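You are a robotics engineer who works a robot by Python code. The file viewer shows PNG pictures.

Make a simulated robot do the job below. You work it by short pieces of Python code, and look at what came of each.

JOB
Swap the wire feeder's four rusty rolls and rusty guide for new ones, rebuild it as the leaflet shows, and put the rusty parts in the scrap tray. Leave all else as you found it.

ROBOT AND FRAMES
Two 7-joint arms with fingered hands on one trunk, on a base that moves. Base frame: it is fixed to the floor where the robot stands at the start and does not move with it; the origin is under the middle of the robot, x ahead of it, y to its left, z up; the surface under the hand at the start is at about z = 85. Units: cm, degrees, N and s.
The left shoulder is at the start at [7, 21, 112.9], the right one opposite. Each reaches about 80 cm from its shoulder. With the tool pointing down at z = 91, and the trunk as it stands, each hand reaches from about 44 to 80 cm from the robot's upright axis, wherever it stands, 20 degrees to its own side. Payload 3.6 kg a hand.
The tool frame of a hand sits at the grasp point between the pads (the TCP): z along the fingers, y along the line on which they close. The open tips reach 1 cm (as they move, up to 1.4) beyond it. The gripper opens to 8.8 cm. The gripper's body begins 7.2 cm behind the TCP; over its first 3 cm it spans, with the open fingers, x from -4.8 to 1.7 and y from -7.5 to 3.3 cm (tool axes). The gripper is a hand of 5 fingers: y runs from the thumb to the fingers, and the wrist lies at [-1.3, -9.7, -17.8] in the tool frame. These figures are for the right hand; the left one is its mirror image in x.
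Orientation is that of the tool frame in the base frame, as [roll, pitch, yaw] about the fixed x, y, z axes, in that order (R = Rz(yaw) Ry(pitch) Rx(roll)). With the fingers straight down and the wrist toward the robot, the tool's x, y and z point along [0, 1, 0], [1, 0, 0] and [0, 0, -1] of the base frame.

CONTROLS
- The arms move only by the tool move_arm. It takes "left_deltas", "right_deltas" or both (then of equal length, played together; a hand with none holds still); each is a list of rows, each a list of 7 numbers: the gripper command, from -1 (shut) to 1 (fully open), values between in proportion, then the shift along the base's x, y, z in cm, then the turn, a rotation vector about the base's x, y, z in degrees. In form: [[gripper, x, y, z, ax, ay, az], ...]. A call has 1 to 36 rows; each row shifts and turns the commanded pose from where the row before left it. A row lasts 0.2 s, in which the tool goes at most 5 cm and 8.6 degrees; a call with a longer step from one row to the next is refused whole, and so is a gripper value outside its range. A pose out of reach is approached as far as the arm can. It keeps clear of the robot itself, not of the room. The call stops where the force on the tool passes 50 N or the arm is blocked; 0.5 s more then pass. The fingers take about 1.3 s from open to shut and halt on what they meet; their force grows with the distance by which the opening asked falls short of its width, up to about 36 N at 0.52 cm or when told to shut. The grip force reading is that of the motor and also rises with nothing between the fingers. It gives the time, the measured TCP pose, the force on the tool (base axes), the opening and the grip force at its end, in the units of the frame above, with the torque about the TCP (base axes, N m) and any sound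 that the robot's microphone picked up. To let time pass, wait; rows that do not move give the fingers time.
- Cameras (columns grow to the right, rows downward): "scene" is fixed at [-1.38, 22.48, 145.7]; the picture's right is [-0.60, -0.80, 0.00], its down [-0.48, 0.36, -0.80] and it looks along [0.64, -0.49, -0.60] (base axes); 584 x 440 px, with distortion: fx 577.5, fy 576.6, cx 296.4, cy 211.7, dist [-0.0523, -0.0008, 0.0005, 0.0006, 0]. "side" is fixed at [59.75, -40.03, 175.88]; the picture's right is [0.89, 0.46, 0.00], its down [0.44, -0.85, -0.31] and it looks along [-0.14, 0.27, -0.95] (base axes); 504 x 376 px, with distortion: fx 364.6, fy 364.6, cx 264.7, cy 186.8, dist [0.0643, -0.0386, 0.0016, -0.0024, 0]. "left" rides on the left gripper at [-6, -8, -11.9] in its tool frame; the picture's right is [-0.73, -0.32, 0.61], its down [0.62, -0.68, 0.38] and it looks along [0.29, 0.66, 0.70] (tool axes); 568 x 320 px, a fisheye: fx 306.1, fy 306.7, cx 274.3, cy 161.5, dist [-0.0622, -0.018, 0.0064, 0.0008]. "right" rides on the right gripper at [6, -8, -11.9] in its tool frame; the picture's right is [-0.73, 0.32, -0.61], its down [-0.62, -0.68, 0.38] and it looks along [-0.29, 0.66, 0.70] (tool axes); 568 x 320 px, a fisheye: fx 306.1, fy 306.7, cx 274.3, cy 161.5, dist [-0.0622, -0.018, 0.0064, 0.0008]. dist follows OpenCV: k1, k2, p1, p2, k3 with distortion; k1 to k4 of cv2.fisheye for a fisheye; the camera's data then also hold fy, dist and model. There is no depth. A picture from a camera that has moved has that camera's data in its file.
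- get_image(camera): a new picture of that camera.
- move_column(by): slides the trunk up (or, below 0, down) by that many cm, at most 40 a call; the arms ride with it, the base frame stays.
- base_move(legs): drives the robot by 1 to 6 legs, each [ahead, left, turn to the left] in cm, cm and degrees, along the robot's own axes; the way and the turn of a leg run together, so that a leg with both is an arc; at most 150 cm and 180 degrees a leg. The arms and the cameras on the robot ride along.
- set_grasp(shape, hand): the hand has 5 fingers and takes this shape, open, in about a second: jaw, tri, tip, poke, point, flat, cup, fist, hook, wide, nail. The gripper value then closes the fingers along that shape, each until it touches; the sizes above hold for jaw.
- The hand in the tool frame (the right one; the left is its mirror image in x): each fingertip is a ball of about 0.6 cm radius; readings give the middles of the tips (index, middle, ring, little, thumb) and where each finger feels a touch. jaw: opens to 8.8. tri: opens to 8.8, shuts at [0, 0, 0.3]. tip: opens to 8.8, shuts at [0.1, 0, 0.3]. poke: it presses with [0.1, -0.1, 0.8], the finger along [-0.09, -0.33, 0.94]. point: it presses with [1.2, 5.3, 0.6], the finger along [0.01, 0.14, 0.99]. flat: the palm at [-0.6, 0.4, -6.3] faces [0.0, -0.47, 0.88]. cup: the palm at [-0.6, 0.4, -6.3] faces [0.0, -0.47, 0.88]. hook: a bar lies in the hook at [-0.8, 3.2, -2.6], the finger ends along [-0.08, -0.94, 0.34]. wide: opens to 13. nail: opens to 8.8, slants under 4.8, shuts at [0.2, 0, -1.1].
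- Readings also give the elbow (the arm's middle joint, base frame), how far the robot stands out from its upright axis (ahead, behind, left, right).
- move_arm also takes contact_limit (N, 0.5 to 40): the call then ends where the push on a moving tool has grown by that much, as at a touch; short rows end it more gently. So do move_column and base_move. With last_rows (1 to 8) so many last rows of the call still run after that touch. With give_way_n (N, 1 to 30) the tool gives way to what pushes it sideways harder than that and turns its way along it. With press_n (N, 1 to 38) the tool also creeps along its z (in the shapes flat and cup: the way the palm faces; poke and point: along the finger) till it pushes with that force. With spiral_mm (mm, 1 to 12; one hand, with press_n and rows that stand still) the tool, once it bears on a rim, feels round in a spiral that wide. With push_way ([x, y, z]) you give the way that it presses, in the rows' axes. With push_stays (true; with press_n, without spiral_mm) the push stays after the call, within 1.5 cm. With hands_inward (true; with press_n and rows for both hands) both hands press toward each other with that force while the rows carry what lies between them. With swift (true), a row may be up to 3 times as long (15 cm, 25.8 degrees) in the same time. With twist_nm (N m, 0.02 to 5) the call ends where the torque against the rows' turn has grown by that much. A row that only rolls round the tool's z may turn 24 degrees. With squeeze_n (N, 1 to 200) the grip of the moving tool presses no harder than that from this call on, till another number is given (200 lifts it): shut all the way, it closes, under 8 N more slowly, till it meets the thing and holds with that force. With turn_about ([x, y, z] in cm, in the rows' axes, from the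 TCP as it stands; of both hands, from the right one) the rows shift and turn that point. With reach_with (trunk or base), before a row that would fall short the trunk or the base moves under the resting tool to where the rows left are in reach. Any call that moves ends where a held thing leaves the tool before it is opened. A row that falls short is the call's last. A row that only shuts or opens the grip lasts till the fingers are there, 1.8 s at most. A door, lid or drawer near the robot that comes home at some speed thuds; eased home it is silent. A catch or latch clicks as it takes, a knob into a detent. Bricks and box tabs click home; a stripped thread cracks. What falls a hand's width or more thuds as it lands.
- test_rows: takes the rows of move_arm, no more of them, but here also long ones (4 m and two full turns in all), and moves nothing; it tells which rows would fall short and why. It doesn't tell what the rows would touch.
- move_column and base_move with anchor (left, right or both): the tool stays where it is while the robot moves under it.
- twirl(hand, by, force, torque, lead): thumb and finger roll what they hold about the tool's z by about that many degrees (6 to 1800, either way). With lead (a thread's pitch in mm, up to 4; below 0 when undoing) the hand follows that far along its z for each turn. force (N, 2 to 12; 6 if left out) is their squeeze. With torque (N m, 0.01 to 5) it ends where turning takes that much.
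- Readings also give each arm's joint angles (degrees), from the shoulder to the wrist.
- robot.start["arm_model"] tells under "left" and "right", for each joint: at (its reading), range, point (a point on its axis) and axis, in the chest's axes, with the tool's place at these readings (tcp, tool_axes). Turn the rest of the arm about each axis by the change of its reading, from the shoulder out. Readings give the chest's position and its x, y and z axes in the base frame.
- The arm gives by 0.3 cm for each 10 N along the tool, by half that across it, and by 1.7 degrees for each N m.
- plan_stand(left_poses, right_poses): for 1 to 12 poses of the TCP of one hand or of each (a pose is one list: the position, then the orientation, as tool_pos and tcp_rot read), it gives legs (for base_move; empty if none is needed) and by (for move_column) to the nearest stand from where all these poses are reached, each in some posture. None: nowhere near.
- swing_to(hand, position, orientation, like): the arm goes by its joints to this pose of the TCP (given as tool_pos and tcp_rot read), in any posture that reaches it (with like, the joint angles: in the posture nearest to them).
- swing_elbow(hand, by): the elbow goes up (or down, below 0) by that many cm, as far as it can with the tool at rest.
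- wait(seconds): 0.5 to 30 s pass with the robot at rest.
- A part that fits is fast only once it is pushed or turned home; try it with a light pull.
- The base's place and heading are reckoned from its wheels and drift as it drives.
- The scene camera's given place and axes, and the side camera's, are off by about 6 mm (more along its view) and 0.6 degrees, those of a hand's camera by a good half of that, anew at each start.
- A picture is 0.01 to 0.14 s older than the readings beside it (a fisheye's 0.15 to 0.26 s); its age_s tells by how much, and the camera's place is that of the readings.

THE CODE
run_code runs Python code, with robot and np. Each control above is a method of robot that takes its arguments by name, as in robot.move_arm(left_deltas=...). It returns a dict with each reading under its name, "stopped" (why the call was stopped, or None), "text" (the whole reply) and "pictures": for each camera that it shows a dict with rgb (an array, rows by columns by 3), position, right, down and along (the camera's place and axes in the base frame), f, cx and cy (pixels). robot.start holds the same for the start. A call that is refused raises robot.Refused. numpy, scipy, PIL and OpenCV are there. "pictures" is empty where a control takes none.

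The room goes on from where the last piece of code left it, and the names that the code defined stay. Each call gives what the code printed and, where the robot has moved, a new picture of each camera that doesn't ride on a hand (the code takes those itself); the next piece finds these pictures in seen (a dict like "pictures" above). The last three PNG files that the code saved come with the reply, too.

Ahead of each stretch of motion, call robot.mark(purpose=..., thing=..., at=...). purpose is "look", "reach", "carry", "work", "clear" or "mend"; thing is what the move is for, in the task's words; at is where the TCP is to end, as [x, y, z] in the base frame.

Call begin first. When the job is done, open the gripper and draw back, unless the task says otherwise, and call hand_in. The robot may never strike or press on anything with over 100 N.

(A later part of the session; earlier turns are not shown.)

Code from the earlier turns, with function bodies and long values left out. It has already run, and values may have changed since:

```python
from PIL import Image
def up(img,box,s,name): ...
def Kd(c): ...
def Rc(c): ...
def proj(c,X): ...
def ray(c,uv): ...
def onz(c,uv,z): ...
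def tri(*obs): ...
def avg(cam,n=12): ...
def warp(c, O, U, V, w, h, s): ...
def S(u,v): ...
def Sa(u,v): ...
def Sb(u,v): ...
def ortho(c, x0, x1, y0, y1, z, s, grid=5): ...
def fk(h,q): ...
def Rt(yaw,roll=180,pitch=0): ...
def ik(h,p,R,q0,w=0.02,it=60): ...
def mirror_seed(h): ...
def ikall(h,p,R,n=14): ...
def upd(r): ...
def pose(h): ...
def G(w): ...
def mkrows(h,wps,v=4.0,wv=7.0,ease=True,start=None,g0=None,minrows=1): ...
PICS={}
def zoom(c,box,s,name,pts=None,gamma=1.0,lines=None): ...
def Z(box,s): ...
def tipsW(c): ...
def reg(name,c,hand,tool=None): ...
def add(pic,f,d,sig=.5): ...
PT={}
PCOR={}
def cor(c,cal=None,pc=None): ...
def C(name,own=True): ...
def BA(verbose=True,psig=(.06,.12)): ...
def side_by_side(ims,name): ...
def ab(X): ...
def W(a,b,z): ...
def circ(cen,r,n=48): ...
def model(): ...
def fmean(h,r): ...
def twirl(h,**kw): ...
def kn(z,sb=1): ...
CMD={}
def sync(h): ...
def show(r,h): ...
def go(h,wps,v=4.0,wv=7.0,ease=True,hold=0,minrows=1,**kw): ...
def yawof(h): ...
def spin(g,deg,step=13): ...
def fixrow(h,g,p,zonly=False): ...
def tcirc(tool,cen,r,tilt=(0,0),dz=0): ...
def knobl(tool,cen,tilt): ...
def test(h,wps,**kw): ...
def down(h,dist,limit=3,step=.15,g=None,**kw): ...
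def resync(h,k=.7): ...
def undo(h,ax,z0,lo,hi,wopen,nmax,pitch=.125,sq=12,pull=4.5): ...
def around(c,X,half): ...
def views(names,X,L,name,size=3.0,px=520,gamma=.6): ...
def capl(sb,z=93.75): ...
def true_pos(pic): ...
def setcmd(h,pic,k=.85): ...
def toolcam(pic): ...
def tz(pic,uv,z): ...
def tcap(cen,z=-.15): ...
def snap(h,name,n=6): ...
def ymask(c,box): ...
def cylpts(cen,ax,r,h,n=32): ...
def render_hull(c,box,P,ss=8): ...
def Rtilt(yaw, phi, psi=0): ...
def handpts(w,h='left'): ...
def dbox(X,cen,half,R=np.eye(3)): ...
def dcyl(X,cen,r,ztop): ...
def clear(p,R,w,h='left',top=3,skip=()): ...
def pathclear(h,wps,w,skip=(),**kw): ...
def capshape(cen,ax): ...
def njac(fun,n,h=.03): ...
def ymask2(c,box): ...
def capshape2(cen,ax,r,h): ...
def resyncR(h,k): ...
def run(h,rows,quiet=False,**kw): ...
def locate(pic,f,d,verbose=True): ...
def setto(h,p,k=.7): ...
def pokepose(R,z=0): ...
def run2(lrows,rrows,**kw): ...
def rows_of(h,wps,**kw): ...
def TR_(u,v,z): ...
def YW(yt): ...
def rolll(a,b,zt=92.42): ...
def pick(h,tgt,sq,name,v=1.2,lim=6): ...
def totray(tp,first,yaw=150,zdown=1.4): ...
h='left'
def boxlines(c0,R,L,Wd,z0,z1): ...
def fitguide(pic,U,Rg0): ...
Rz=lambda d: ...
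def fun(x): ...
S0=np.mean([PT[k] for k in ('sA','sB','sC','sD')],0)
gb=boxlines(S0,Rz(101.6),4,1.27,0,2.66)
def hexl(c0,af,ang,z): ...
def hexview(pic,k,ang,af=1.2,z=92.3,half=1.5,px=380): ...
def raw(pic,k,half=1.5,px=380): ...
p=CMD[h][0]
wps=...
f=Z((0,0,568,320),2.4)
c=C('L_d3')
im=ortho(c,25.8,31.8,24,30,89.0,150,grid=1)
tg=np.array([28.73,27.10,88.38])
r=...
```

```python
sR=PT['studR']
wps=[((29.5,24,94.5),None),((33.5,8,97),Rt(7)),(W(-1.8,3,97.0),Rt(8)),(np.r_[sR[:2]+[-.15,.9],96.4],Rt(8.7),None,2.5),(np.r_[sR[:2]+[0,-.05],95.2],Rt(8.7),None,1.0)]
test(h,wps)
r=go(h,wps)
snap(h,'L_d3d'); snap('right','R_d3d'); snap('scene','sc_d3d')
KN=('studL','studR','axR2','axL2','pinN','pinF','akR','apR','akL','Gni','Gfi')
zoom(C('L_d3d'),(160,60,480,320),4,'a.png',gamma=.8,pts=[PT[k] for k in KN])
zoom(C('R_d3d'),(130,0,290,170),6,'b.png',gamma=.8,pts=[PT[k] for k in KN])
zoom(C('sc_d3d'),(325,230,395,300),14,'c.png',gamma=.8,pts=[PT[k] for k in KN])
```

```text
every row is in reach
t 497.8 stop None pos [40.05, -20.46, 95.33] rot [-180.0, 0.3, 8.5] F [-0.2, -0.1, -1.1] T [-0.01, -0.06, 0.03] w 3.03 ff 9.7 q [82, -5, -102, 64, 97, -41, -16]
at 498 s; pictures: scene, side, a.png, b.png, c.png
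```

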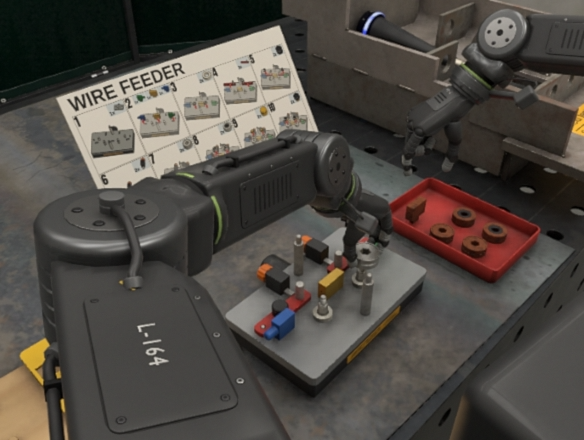

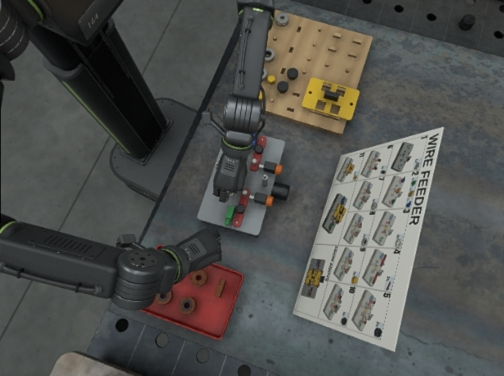

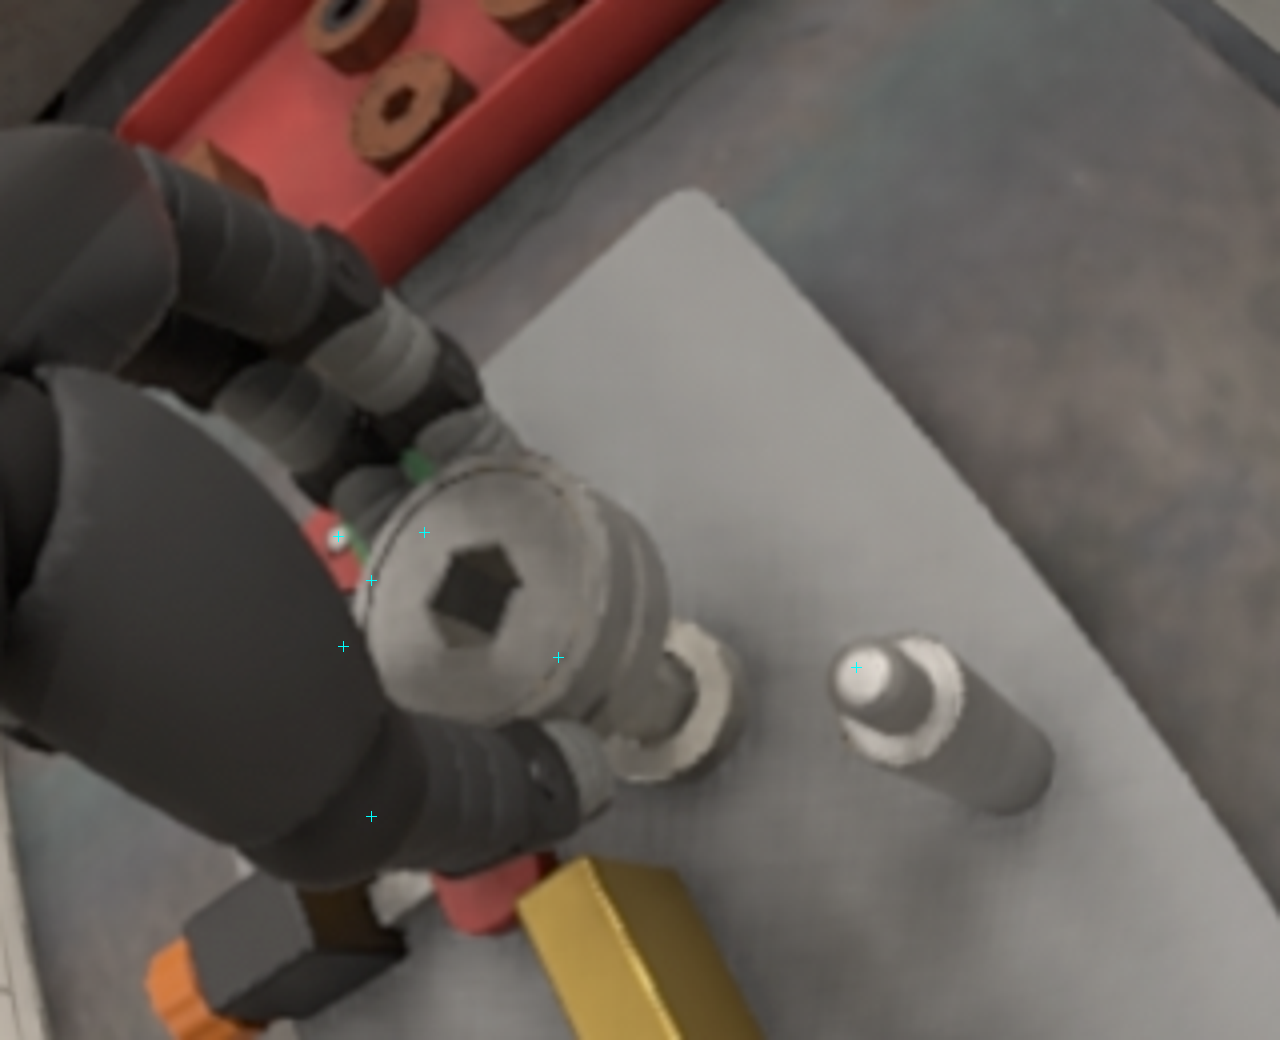

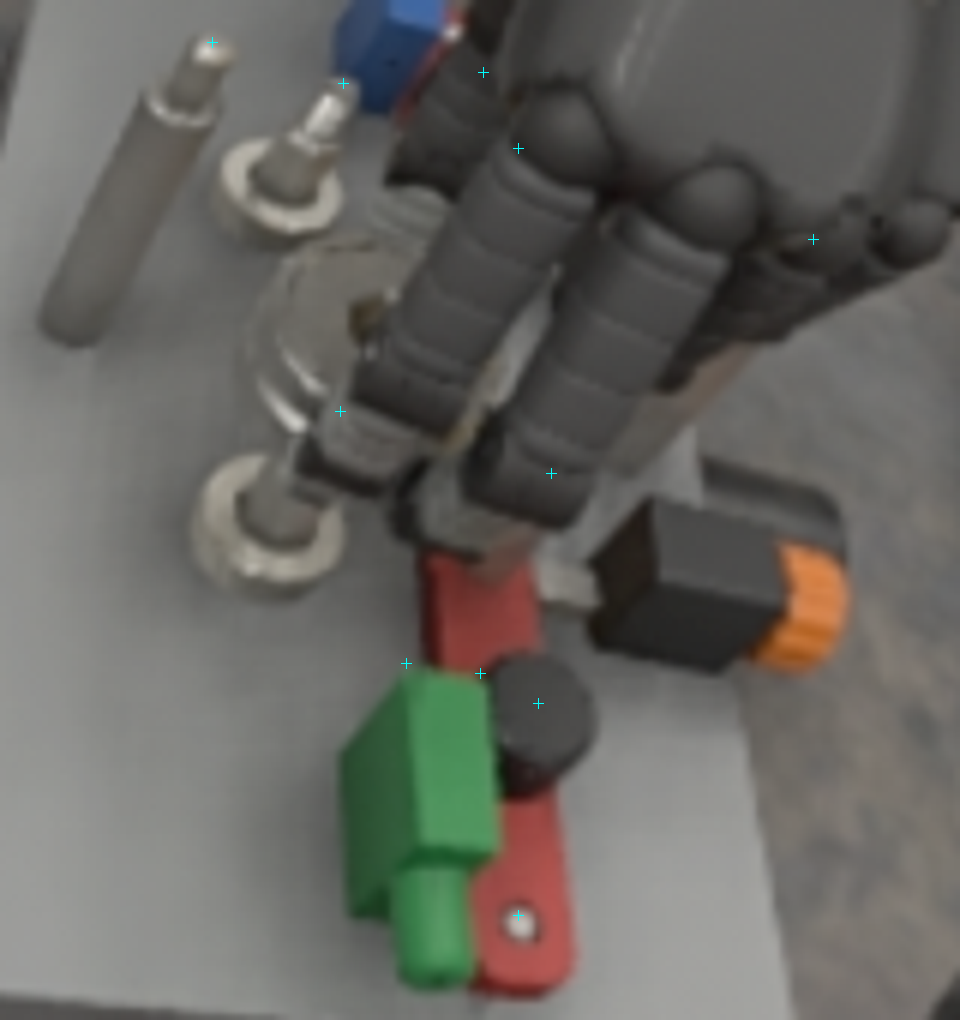

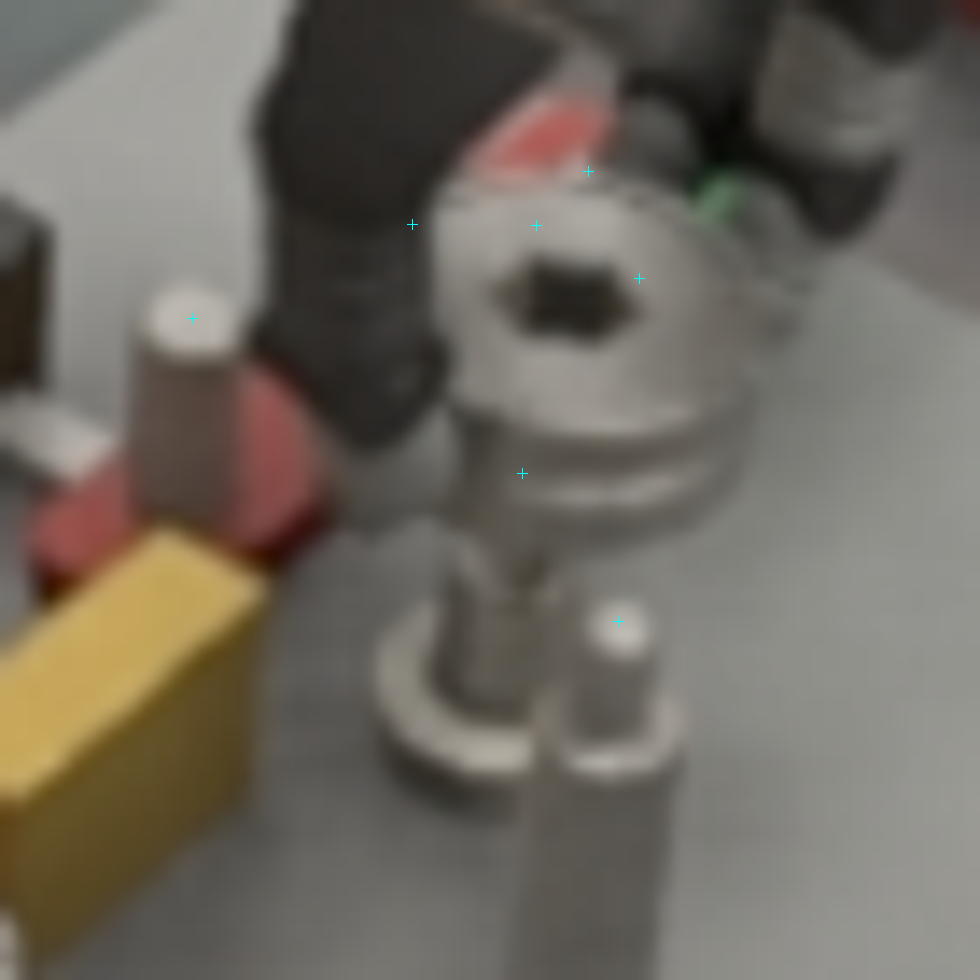

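```python
fL=Z((160,60,480,320),4)
gq=lambda x,y,z:tuple(S0+Rz(101.6)@np.array([x*2,y*.64,z*2.66]))
pT=locate('L_d3d',fL,{'pinN':(863,675),'apR':(338,539),gq(-1,1,1):(585,857),gq(-1,-1,1):(516,903),gq(-1,1,0):(671,870)})
def heldhex(pic,f,U,zt=-.46):
    tc_=toolcam(pic); P=np.array([onz(tc_,f(*u),zt) for u in U]); c0=P.mean(0); d=P-c0
    ang=np.degrees(np.angle((np.exp(6j*np.arctan2(d[:,1],d[:,0]))).sum()))/6
    return c0,ang,np.linalg.norm(d,axis=1).mean()
c0,ang,rr=heldhex('L_d3d',fL,[(500,541),(523,583),(496,634),(449,648),(428,603),(455,555)])
Rtrue=PICS['L_d3d']['true'][1]; yawt=np.degrees(np.arctan2(Rtrue[1,0],Rtrue[0,0]))
print('in tool',c0.round(2),ang,rr,'hex world',(yawt-ang)%60,'centre',(pT+Rtrue@c0).round(2),'stud',sR.round(2))
print('scene',onz(C('sc_d3d'),Z((325,230,395,300),14)(566,299),pT[2]+.46).round(2))
```

```text
located [ 40.2  -20.7   95.33] off [ 0.15 -0.24  0.   -0.01  0.   -0.04] res 0.34 cmd [ 40.13 -20.47  95.24]
in tool [-0.3  -0.06 -0.46] 26.218845775564123 0.7058984312121904 hex world 42.24172446904286 centre [ 39.9  -20.68  95.79] stud [ 40.16 -20.42  93.57]
scene [ 40.   -20.62  95.79]
at 498 s; pictures: none, as the robot has not moved
```

```python
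rows=[[-1,.14,.15,-.15,0,0,-.3],[-1,.06,.07,-.25,0,0,0]]+[[-1,0,0,-.3,0,0,0]]*3+[[-1,0,0,-.2,0,0,0]]*10
r=run(h,rows,contact_limit=3)
def look3(tag,X,L,size=3.5):
    snap('left','L_'+tag); snap('right','R_'+tag); snap('scene','sc_'+tag)
    views(['L_'+tag,'R_'+tag,'sc_'+tag],X,L,'b.png',size=size,px=500,gamma=.8)
look3('d3e',W(-2,-4.2,92.5),[])
```

```text
t 500.4 stop stopped in row 11 (left hand): the force on the tool changed by as muc pos [40.26, -20.3, 93.45] rot [-180.0, 0.3, 8.5] F [1.3, -1.6, 0.3] T [0.0, -0.02, 0.02] w 3.04 ff 10.2 q [74, -5, -92, 62, 86, -46, -18]
at 500 s; pictures: scene, side, b.png
```

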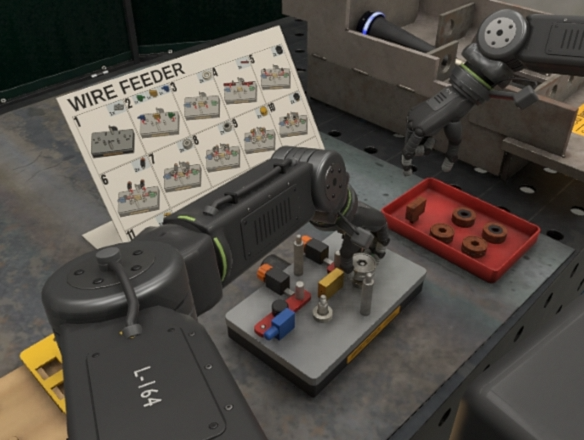

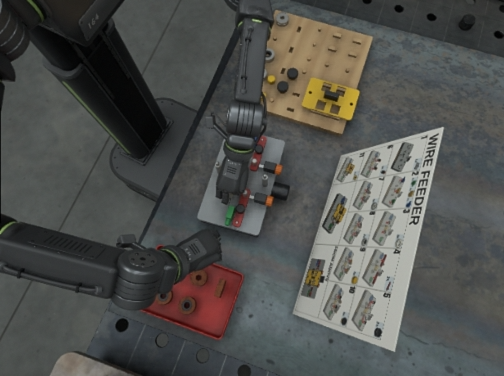

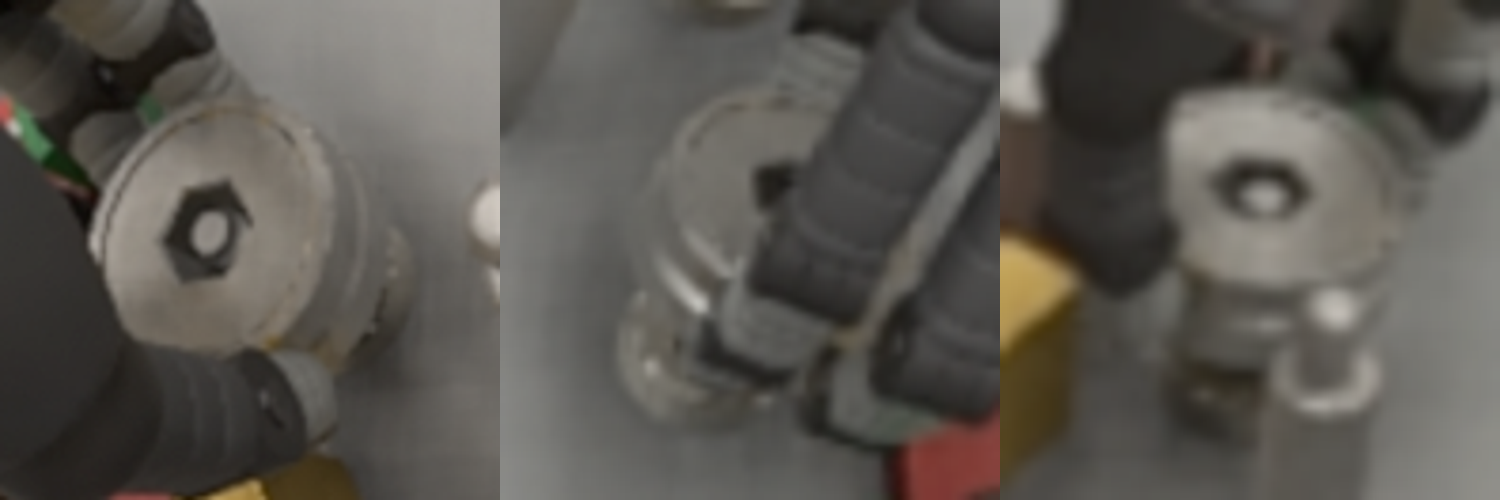

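```python
robot.mark(purpose='work',thing='new drive roll',at=W(-2,-4.2,92.0).round(1).tolist())
rows=[[-1,.07,-.09,-.05,0,0,0]]+[[-1,0,0,-.15,0,0,0]]*3+[[-1,0,0,-.25,0,0,0]]*5
r=run(h,rows,contact_limit=4)
look3('d3f',W(-2,-4.2,92.5),[])
```

```text
t 502.0 stop stopped in row 5 (left hand): the force on the tool changed by as much pos [40.36, -20.43, 93.06] rot [-180.0, 0.3, 8.5] F [1.2, -1.9, -1.9] T [0.0, 0.0, 0.02] w 3.07 ff 10.2 q [73, -5, -92, 62, 86, -46, -18]
at 502 s; pictures: scene, side, b.png
```

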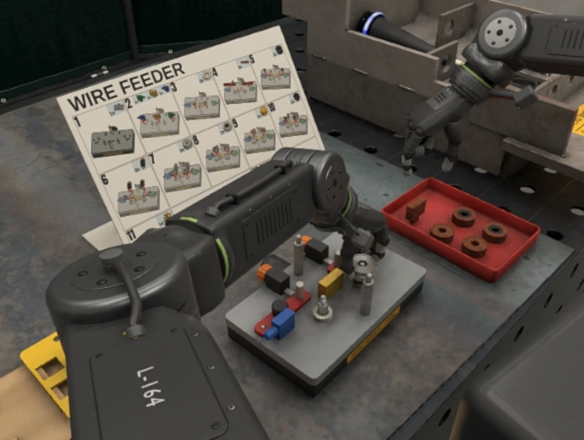

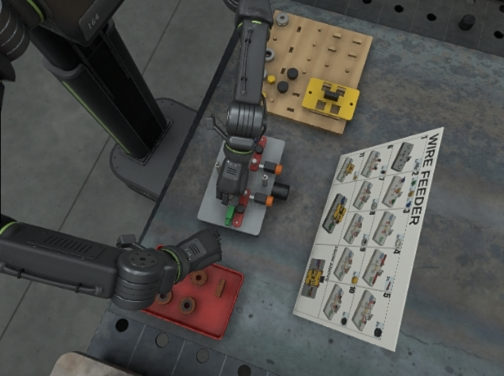

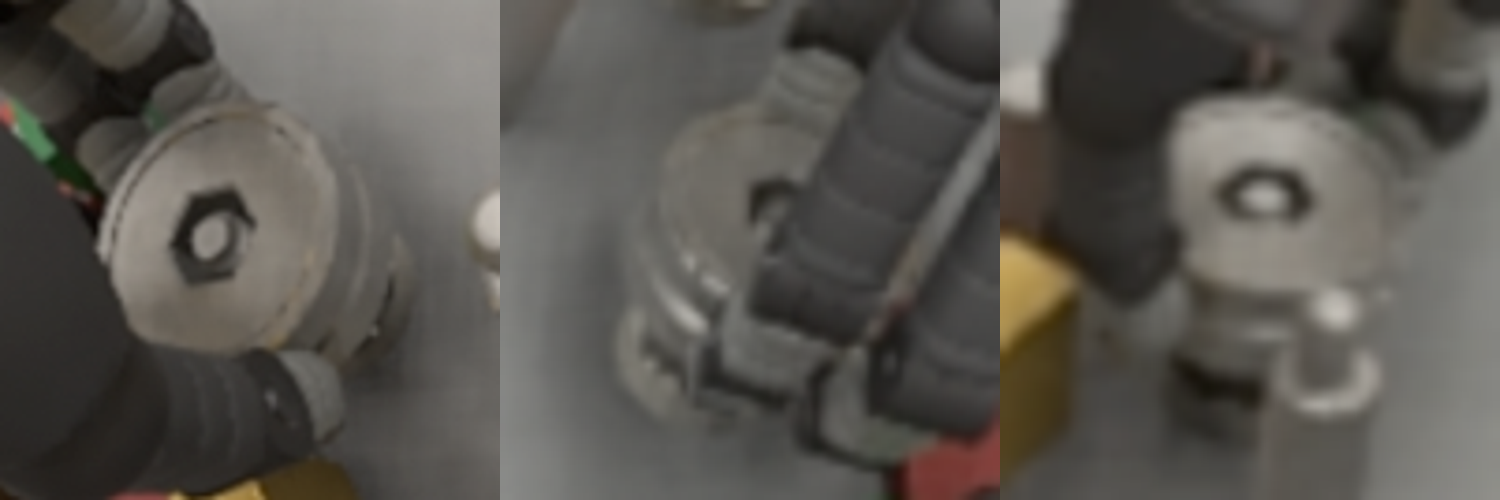

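```python
rows=[[-1,.05,-.08,-.15,0,0,0]]+[[-1,0,0,-.25,0,0,0]]*3+[[-1,0,0,-.15,0,0,0]]*3
r=run(h,rows,contact_limit=7)
look3('d3g',W(-2,-4.2,92.5),[circ(np.r_[sR[:2],92.42],1.86)] if False else [])
print(r.get('left_touch'))
```

```text
t 503.8 stop None pos [40.5, -20.4, 91.8] rot [-180.0, 0.3, 8.4] F [-3.6, -1.5, 0.6] T [0.01, 0.04, 0.0] w 3.04 ff 9.9 q [72, -6, -92, 59, 86, -45, -20]
[[-0.7, 1.8, 0.36], [0.64, 1.57, 0.32], None, None, [-0.13, -1.9, 0.23]]
at 504 s; pictures: scene, side, b.png
```

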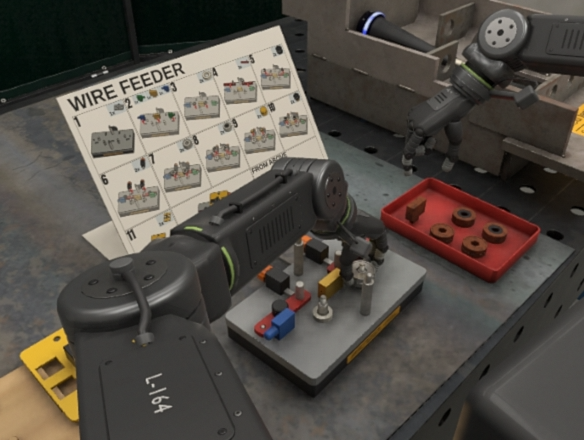

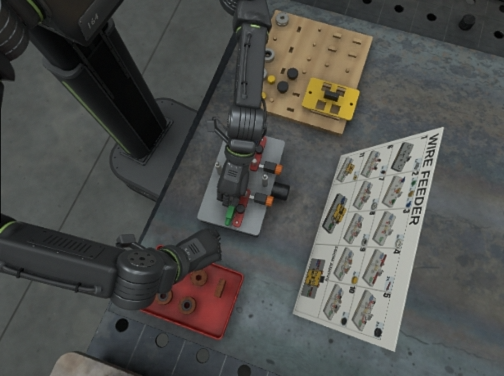

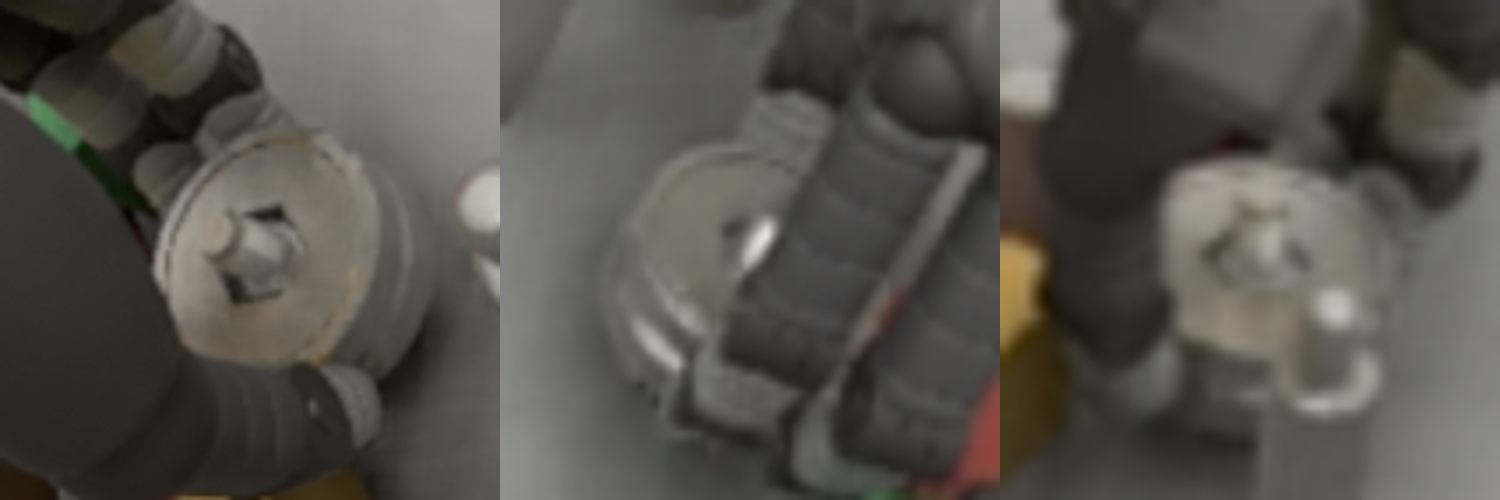

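```python
robot.mark(purpose='clear',thing='new drive roll',at=[40,-18,97])
run(h,[[G(4.5),-.13,-.03,0,0,0,0]])
p=CMD[h][0]
tg=np.array([27.77,33.66,88.33]); robot.mark(purpose='reach',thing='new drive roll',at=tg.tolist())
wps=[((p[0],p[1],94.6),None,G(4.5),2.0),((39.6,-17.5,97.2),None,None,3),((35,5,97.5),Rt(4),G(4.8)),((28.5,30,94.5),Rt(0)),((*tg[:2],91.2),Rt(-.8),None,2)]
test(h,wps)
r=go(h,wps)
snap(h,'L_d4'); snap('right','R_d4'); snap('scene','sc_d4')
def rl(X,z1=92.42,z0=90.87,r=1.86):
    t=np.linspace(0,2*np.pi,40); return [np.c_[X[0]+r*np.cos(t),X[1]+r*np.sin(t),np.full(40,z)] for z in (z0,z1)]
views(['R_d4','sc_d4'],W(-2,-4.2,92),rl(sR),'b.png',size=3.5,px=600,gamma=.8)
c=C('L_d4'); zoom(c,(220,100,420,300),5,'a.png',gamma=.9,lines=rl(tg,88.66,87.15)+[hexl(tg,1.25,38.2,88.66)],pts=[(28.72,27.07,87.55)])
```

```text
t 504.6 stop None pos [40.52, -20.35, 91.78] rot [-180.0, 0.2, 8.5] F [0.6, -0.5, -0.1] T [0.0, -0.02, -0.01] w 3.65 ff 0.0 q [72, -6, -92, 60, 86, -45, -20]
every row is in reach
t 509.7 stop None pos [27.95, 33.78, 91.5] rot [-179.8, 0.0, -0.7] F [-0.6, -0.7, 0.4] T [0.01, 0.01, -0.03] w 4.67 ff 0.0 q [58, 82, -85, 104, 120, -57, -88]
at 510 s; pictures: scene, side, b.png, a.png
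```

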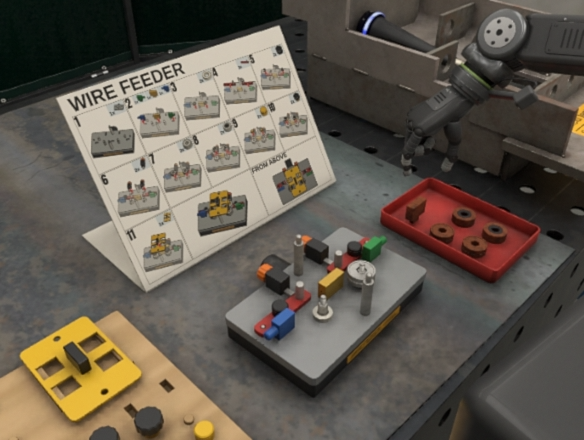

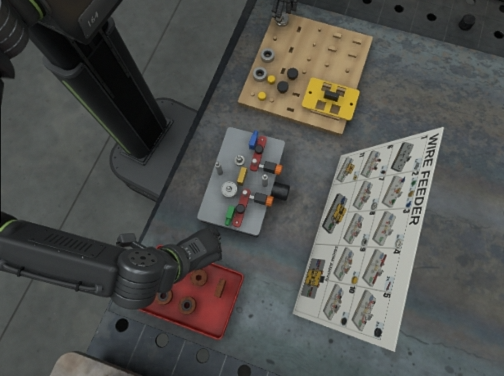

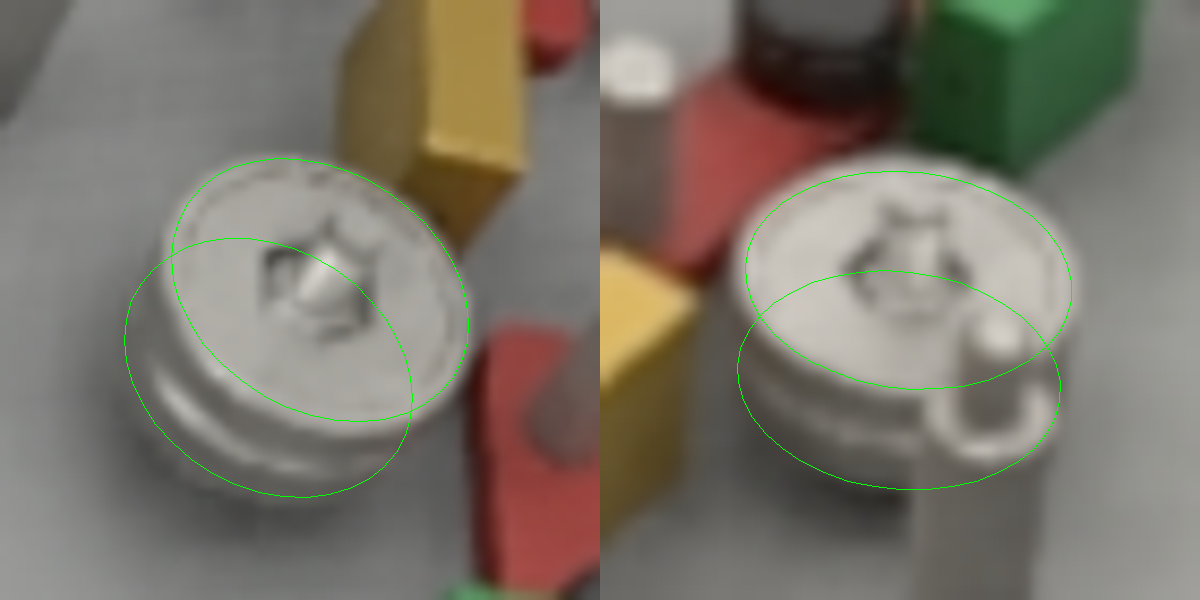

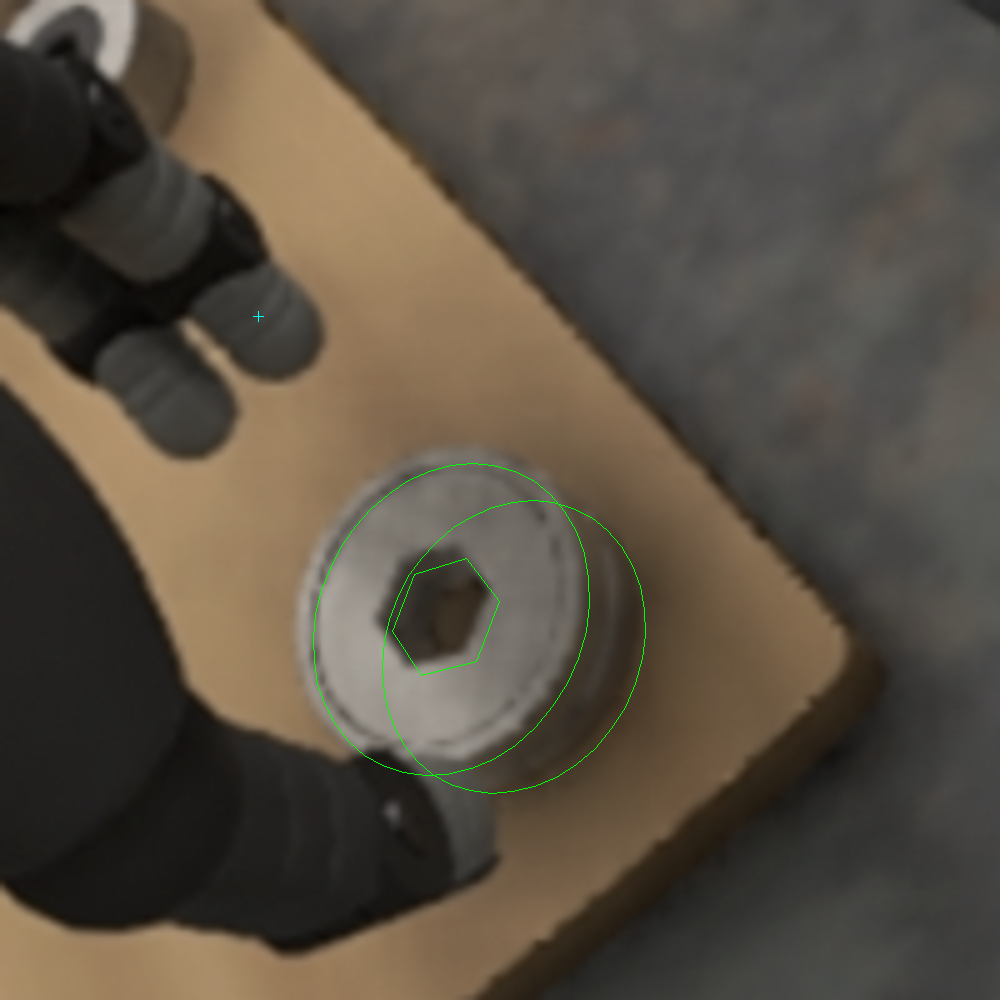

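```python
r=pick(h,tg+[.03,-.03,0],10,'L_d4b',lim=5)
if not r['stopped']:
    sL=PT['studL']; robot.mark(purpose='carry',thing='new drive roll',at=W(-2,4.2,92.0).round(1).tolist())
    p=CMD[h][0]
    wps=[((p[0],p[1],90.0),None,None,1.2),((28.5,31,94.5),None),((33.0,12,97),Rt(1)),(W(-2.3,10,97.0),Rt(2.6)),(np.r_[sL[:2]+[0,.9],96.4],Rt(2.6),None,2.5),(np.r_[sL[:2]+[.15,.05],95.2],Rt(2.6),None,1.0)]
    test(h,wps)
    r=go(h,wps)
    snap(h,'L_d4d'); snap('right','R_d4d'); snap('scene','sc_d4d')
    zoom(C('L_d4d'),(160,60,480,320),4,'a.png',gamma=.8,pts=[PT[k] for k in KN])
    zoom(C('sc_d4d'),(285,260,355,330),14,'c.png',gamma=.8,pts=[PT[k] for k in KN])
    zoom(C('R_d4d'),(150,0,230,80),10,'b.png',gamma=.8,pts=[PT[k] for k in KN])
```

```text
t 511.6 stop None pos [27.63, 33.63, 88.45] rot [-179.8, 0.0, -0.7] F [0.9, 0.0, -0.1] T [0.02, 0.0, -0.04] w 4.67 ff 0.1 q [55, 80, -86, 101, 120, -54, -91]
t 513.3 stop None pos [27.83, 33.53, 88.42] rot [-179.8, 0.0, -0.7] F [0.03, 0.03, -0.03] T [-0.01, 0.0, 0.03] w 3.09 ff 9.3 q [55, 80, -86, 101, 120, -54, -91]
[[-0.72, 2.09, 0.35], [0.68, 2.16, 0.27], [2.15, -0.61, -5.18], [3.03, -0.58, -5.65], [0.02, -2.43, 0.21]] [[-0.71, 1.83, 0.33], [0.51, 1.77, 0.34], None, None, [-0.1, -2.09, 0.18]]
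every row is in reach
t 518.2 stop None pos [38.6, -12.04, 95.28] rot [-179.9, -0.1, 2.3] F [-0.2, -0.1, -1.3] T [0.0, 0.01, -0.05] w 3.06 ff 9.3 q [75, 12, -91, 82, 88, -48, -21]
at 518 s; pictures: scene, side, a.png, c.png, b.png
```

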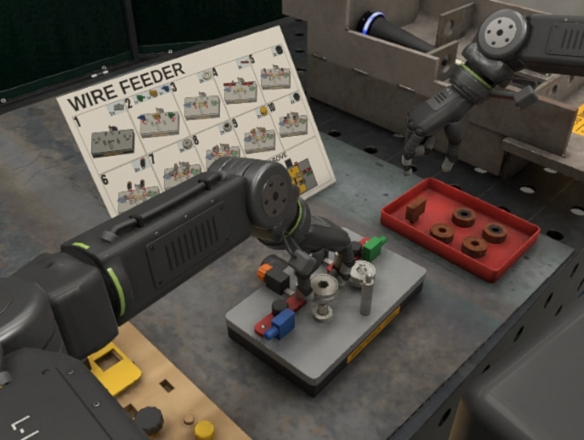

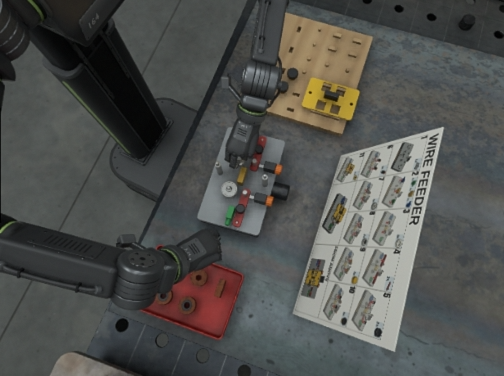

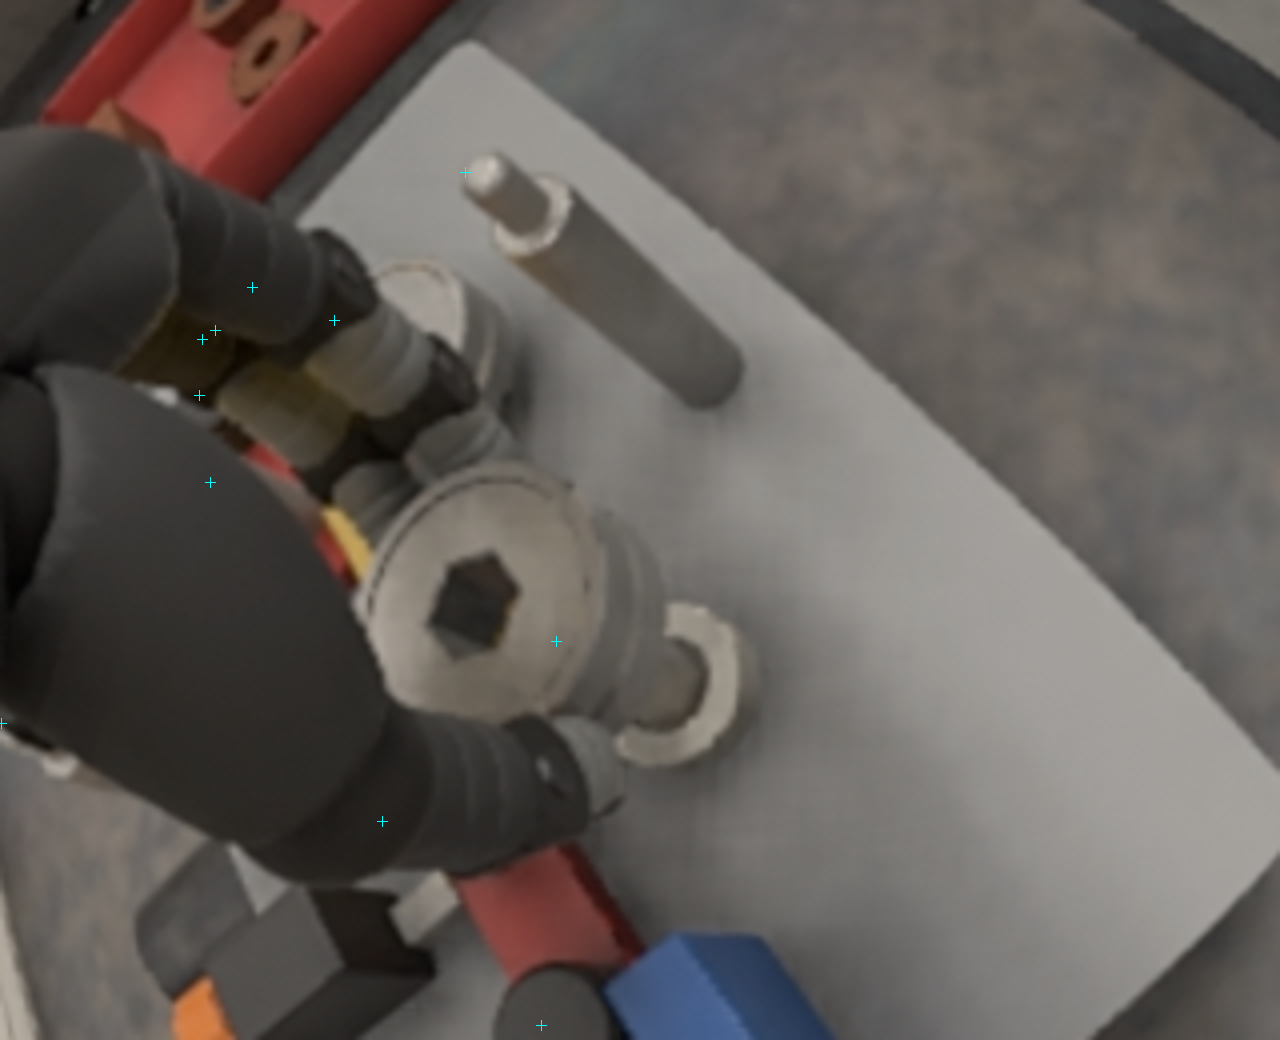

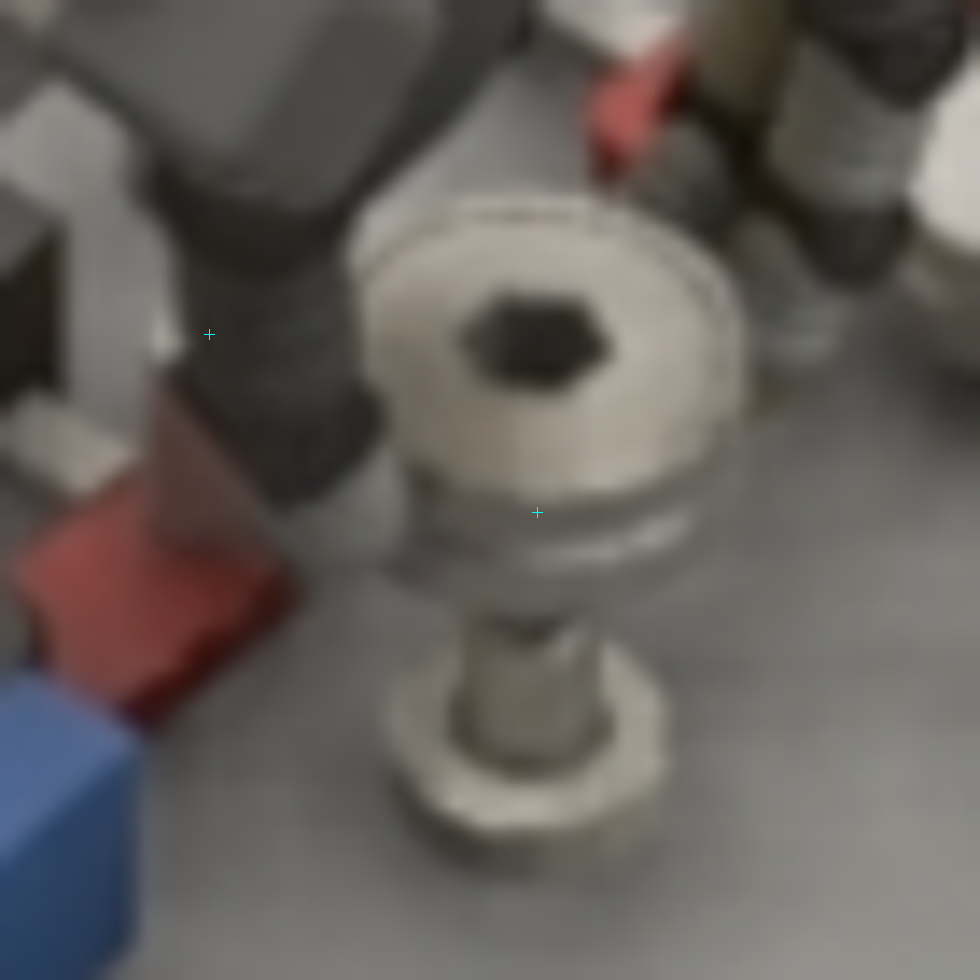

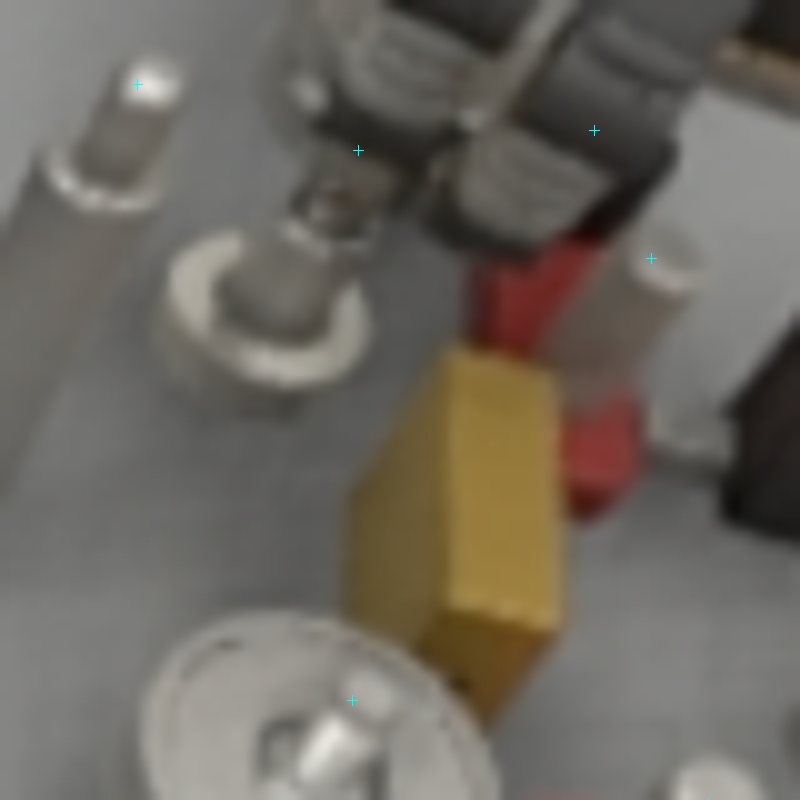

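```python
pT=locate('L_d4d',fL,{'pinN':(486,176),'akL':(553,1025),(*PT['pinN'][:2],90.1):(706,372)})
for zt in (-.24,-.35):
    c0,ang,rr=heldhex('L_d4d',fL,[(493,548),(521,593),(498,647),(454,660),(429,620),(447,570)],zt)
    Rtrue=PICS['L_d4d']['true'][1]; yawt=np.degrees(np.arctan2(Rtrue[1,0],Rtrue[0,0]))
    print('in tool',c0.round(2),ang,rr,'hex world',(yawt-ang)%60,'centre',(pT+Rtrue@c0).round(2),'stud',sL.round(2))
    print('scene',onz(C('sc_d4d'),Z((285,260,355,330),14)(536,340),pT[2]-zt).round(2))
# washer centre relative to the held bore, both in the tool frame, for this and the former roll
for pic,uv,zz in (('L_d3d',(660,700),95.33),('L_d4d',(672,683),95.28)):
    print(pic,onz(toolcam(pic),fL(*uv),zz-90.87).round(2))
```

```text
located [ 38.7  -12.25  95.42] off [ 0.1  -0.21  0.14 -0.04  0.11  0.12] res 0.56 cmd [ 38.62 -12.13  95.22]
in tool [-0.11 -0.04 -0.24] 20.075372643854244 0.7244789387335814 hex world 42.340383839565476 centre [ 38.59 -12.22  95.66] stud [ 38.48 -12.22  93.54]
scene [ 38.54 -12.17  95.66]
in tool [-0.16 -0.11 -0.35] 20.075372643854248 0.7175410421947133 hex world 42.340383839565476 centre [ 38.53 -12.14  95.77] stud [ 38.48 -12.22  93.54]
scene [ 38.45 -12.1   95.77]
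L_d3d [-0.07 -0.28  4.46]
L_d4d [-0.38 -0.19  4.41]
at 518 s; pictures: none, as the robot has not moved
```

```python
robot.mark(purpose='work',thing='new drive roll',at=W(-2,4.2,92.15).round(1).tolist())
rows=[[-1,-.09,-.03,-.15,0,0,-.3],[-1,-.03,-.01,-.25,0,0,0]]+[[-1,0,0,-.3,0,0,0]]*3+[[-1,0,0,-.2,0,0,0]]*9
r=run(h,rows,contact_limit=5)
look3('d4e',W(-2,4.2,92.5),rl(sL)); print(r.get('left_touch'))
```

```text
t 521.7 stop None pos [38.54, -12.25, 92.09] rot [-179.9, -0.1, 2.4] F [1.0, -0.8, 0.8] T [-0.01, -0.01, 0.02] w 3.12 ff 10.1 q [72, 11, -92, 80, 87, -46, -23]
[[-0.71, 1.81, 0.3], [0.4, 1.71, 0.3], None, None, [-0.07, -1.96, 0.18]]
at 522 s; pictures: scene, side, b.png
```

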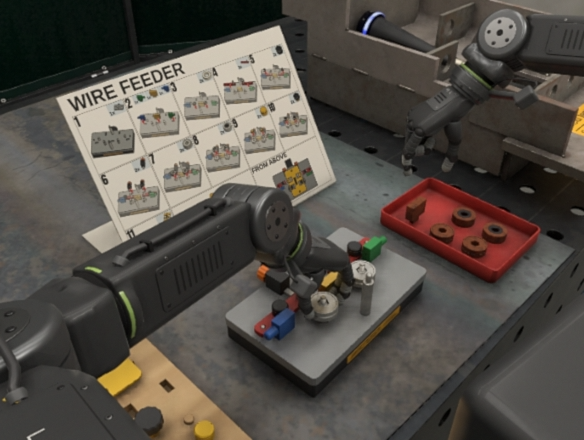

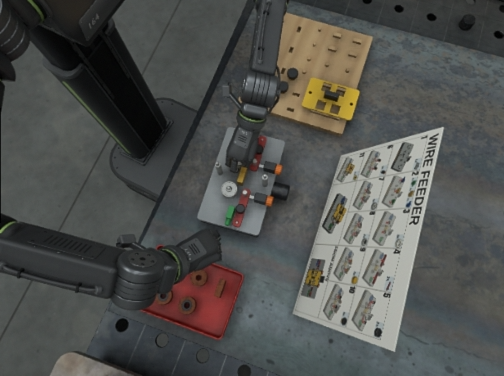

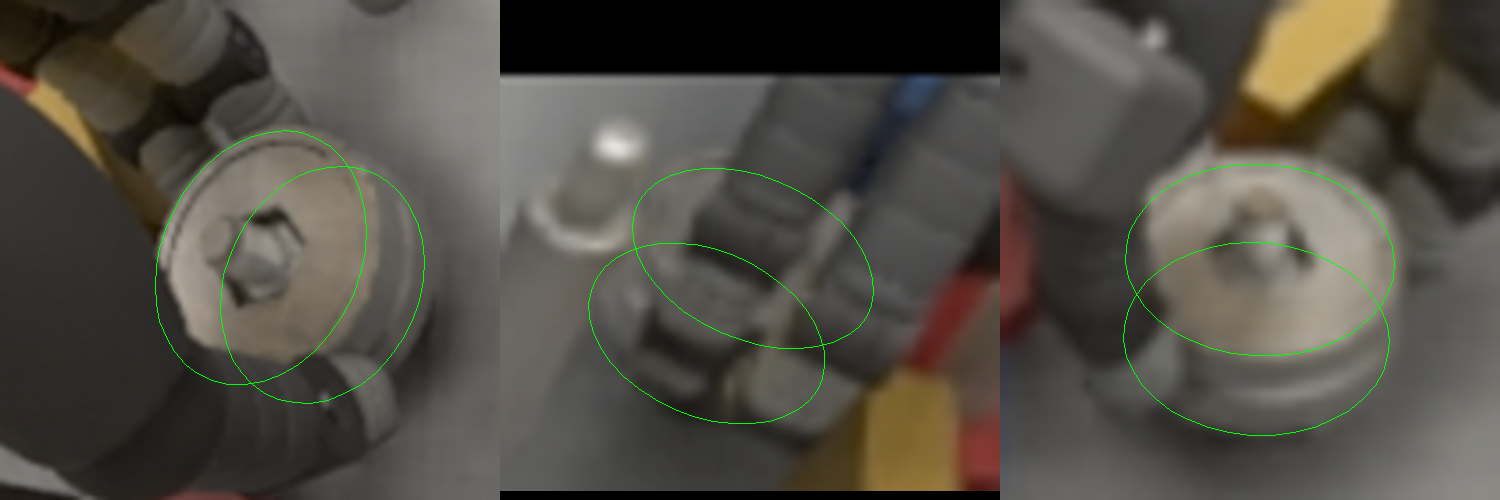

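```python
robot.mark(purpose='clear',thing='new drive roll',at=[38,-9,97])
run(h,[[G(4.4),0,0,0,0,0,0]],quiet=True)
p=CMD[h][0]
tg=np.r_[PT['roll2'][:2]+[.03,0],88.42]; robot.mark(purpose='reach',thing='new pressure roll',at=tg.round(1).tolist())
wps=[((p[0],p[1],94.6),None,G(4.4),2.0),((37.8,-9.5,96.6),None,None,3),((34,6,96.5),Rt(8),G(4.8)),((30.2,18,94.0),Rt(11.6)),((*tg[:2],90.8),Rt(11.6),None,2)]
test(h,wps)
r=go(h,wps)
snap(h,'L_p2'); snap('right','R_p2'); snap('scene','sc_p2')
views(['R_p2','sc_p2'],W(-2,4.2,92),rl(sL),'b.png',size=3.5,px=600,gamma=.8)
c=C('L_p2'); zoom(c,(220,100,420,300),5,'a.png',gamma=.9,lines=rl(tg,88.66,87.15),pts=[PT['roll1'],PT['roll2']])
```

```text
every row is in reach
t 527.2 stop None pos [29.7, 20.64, 90.82] rot [179.9, 0.1, 11.5] F [-0.7, -0.3, 0.4] T [0.04, -0.04, -0.01] w 4.72 ff 0.1 q [64, 71, -93, 117, 97, -40, -46]
at 527 s; pictures: scene, side, b.png, a.png
```

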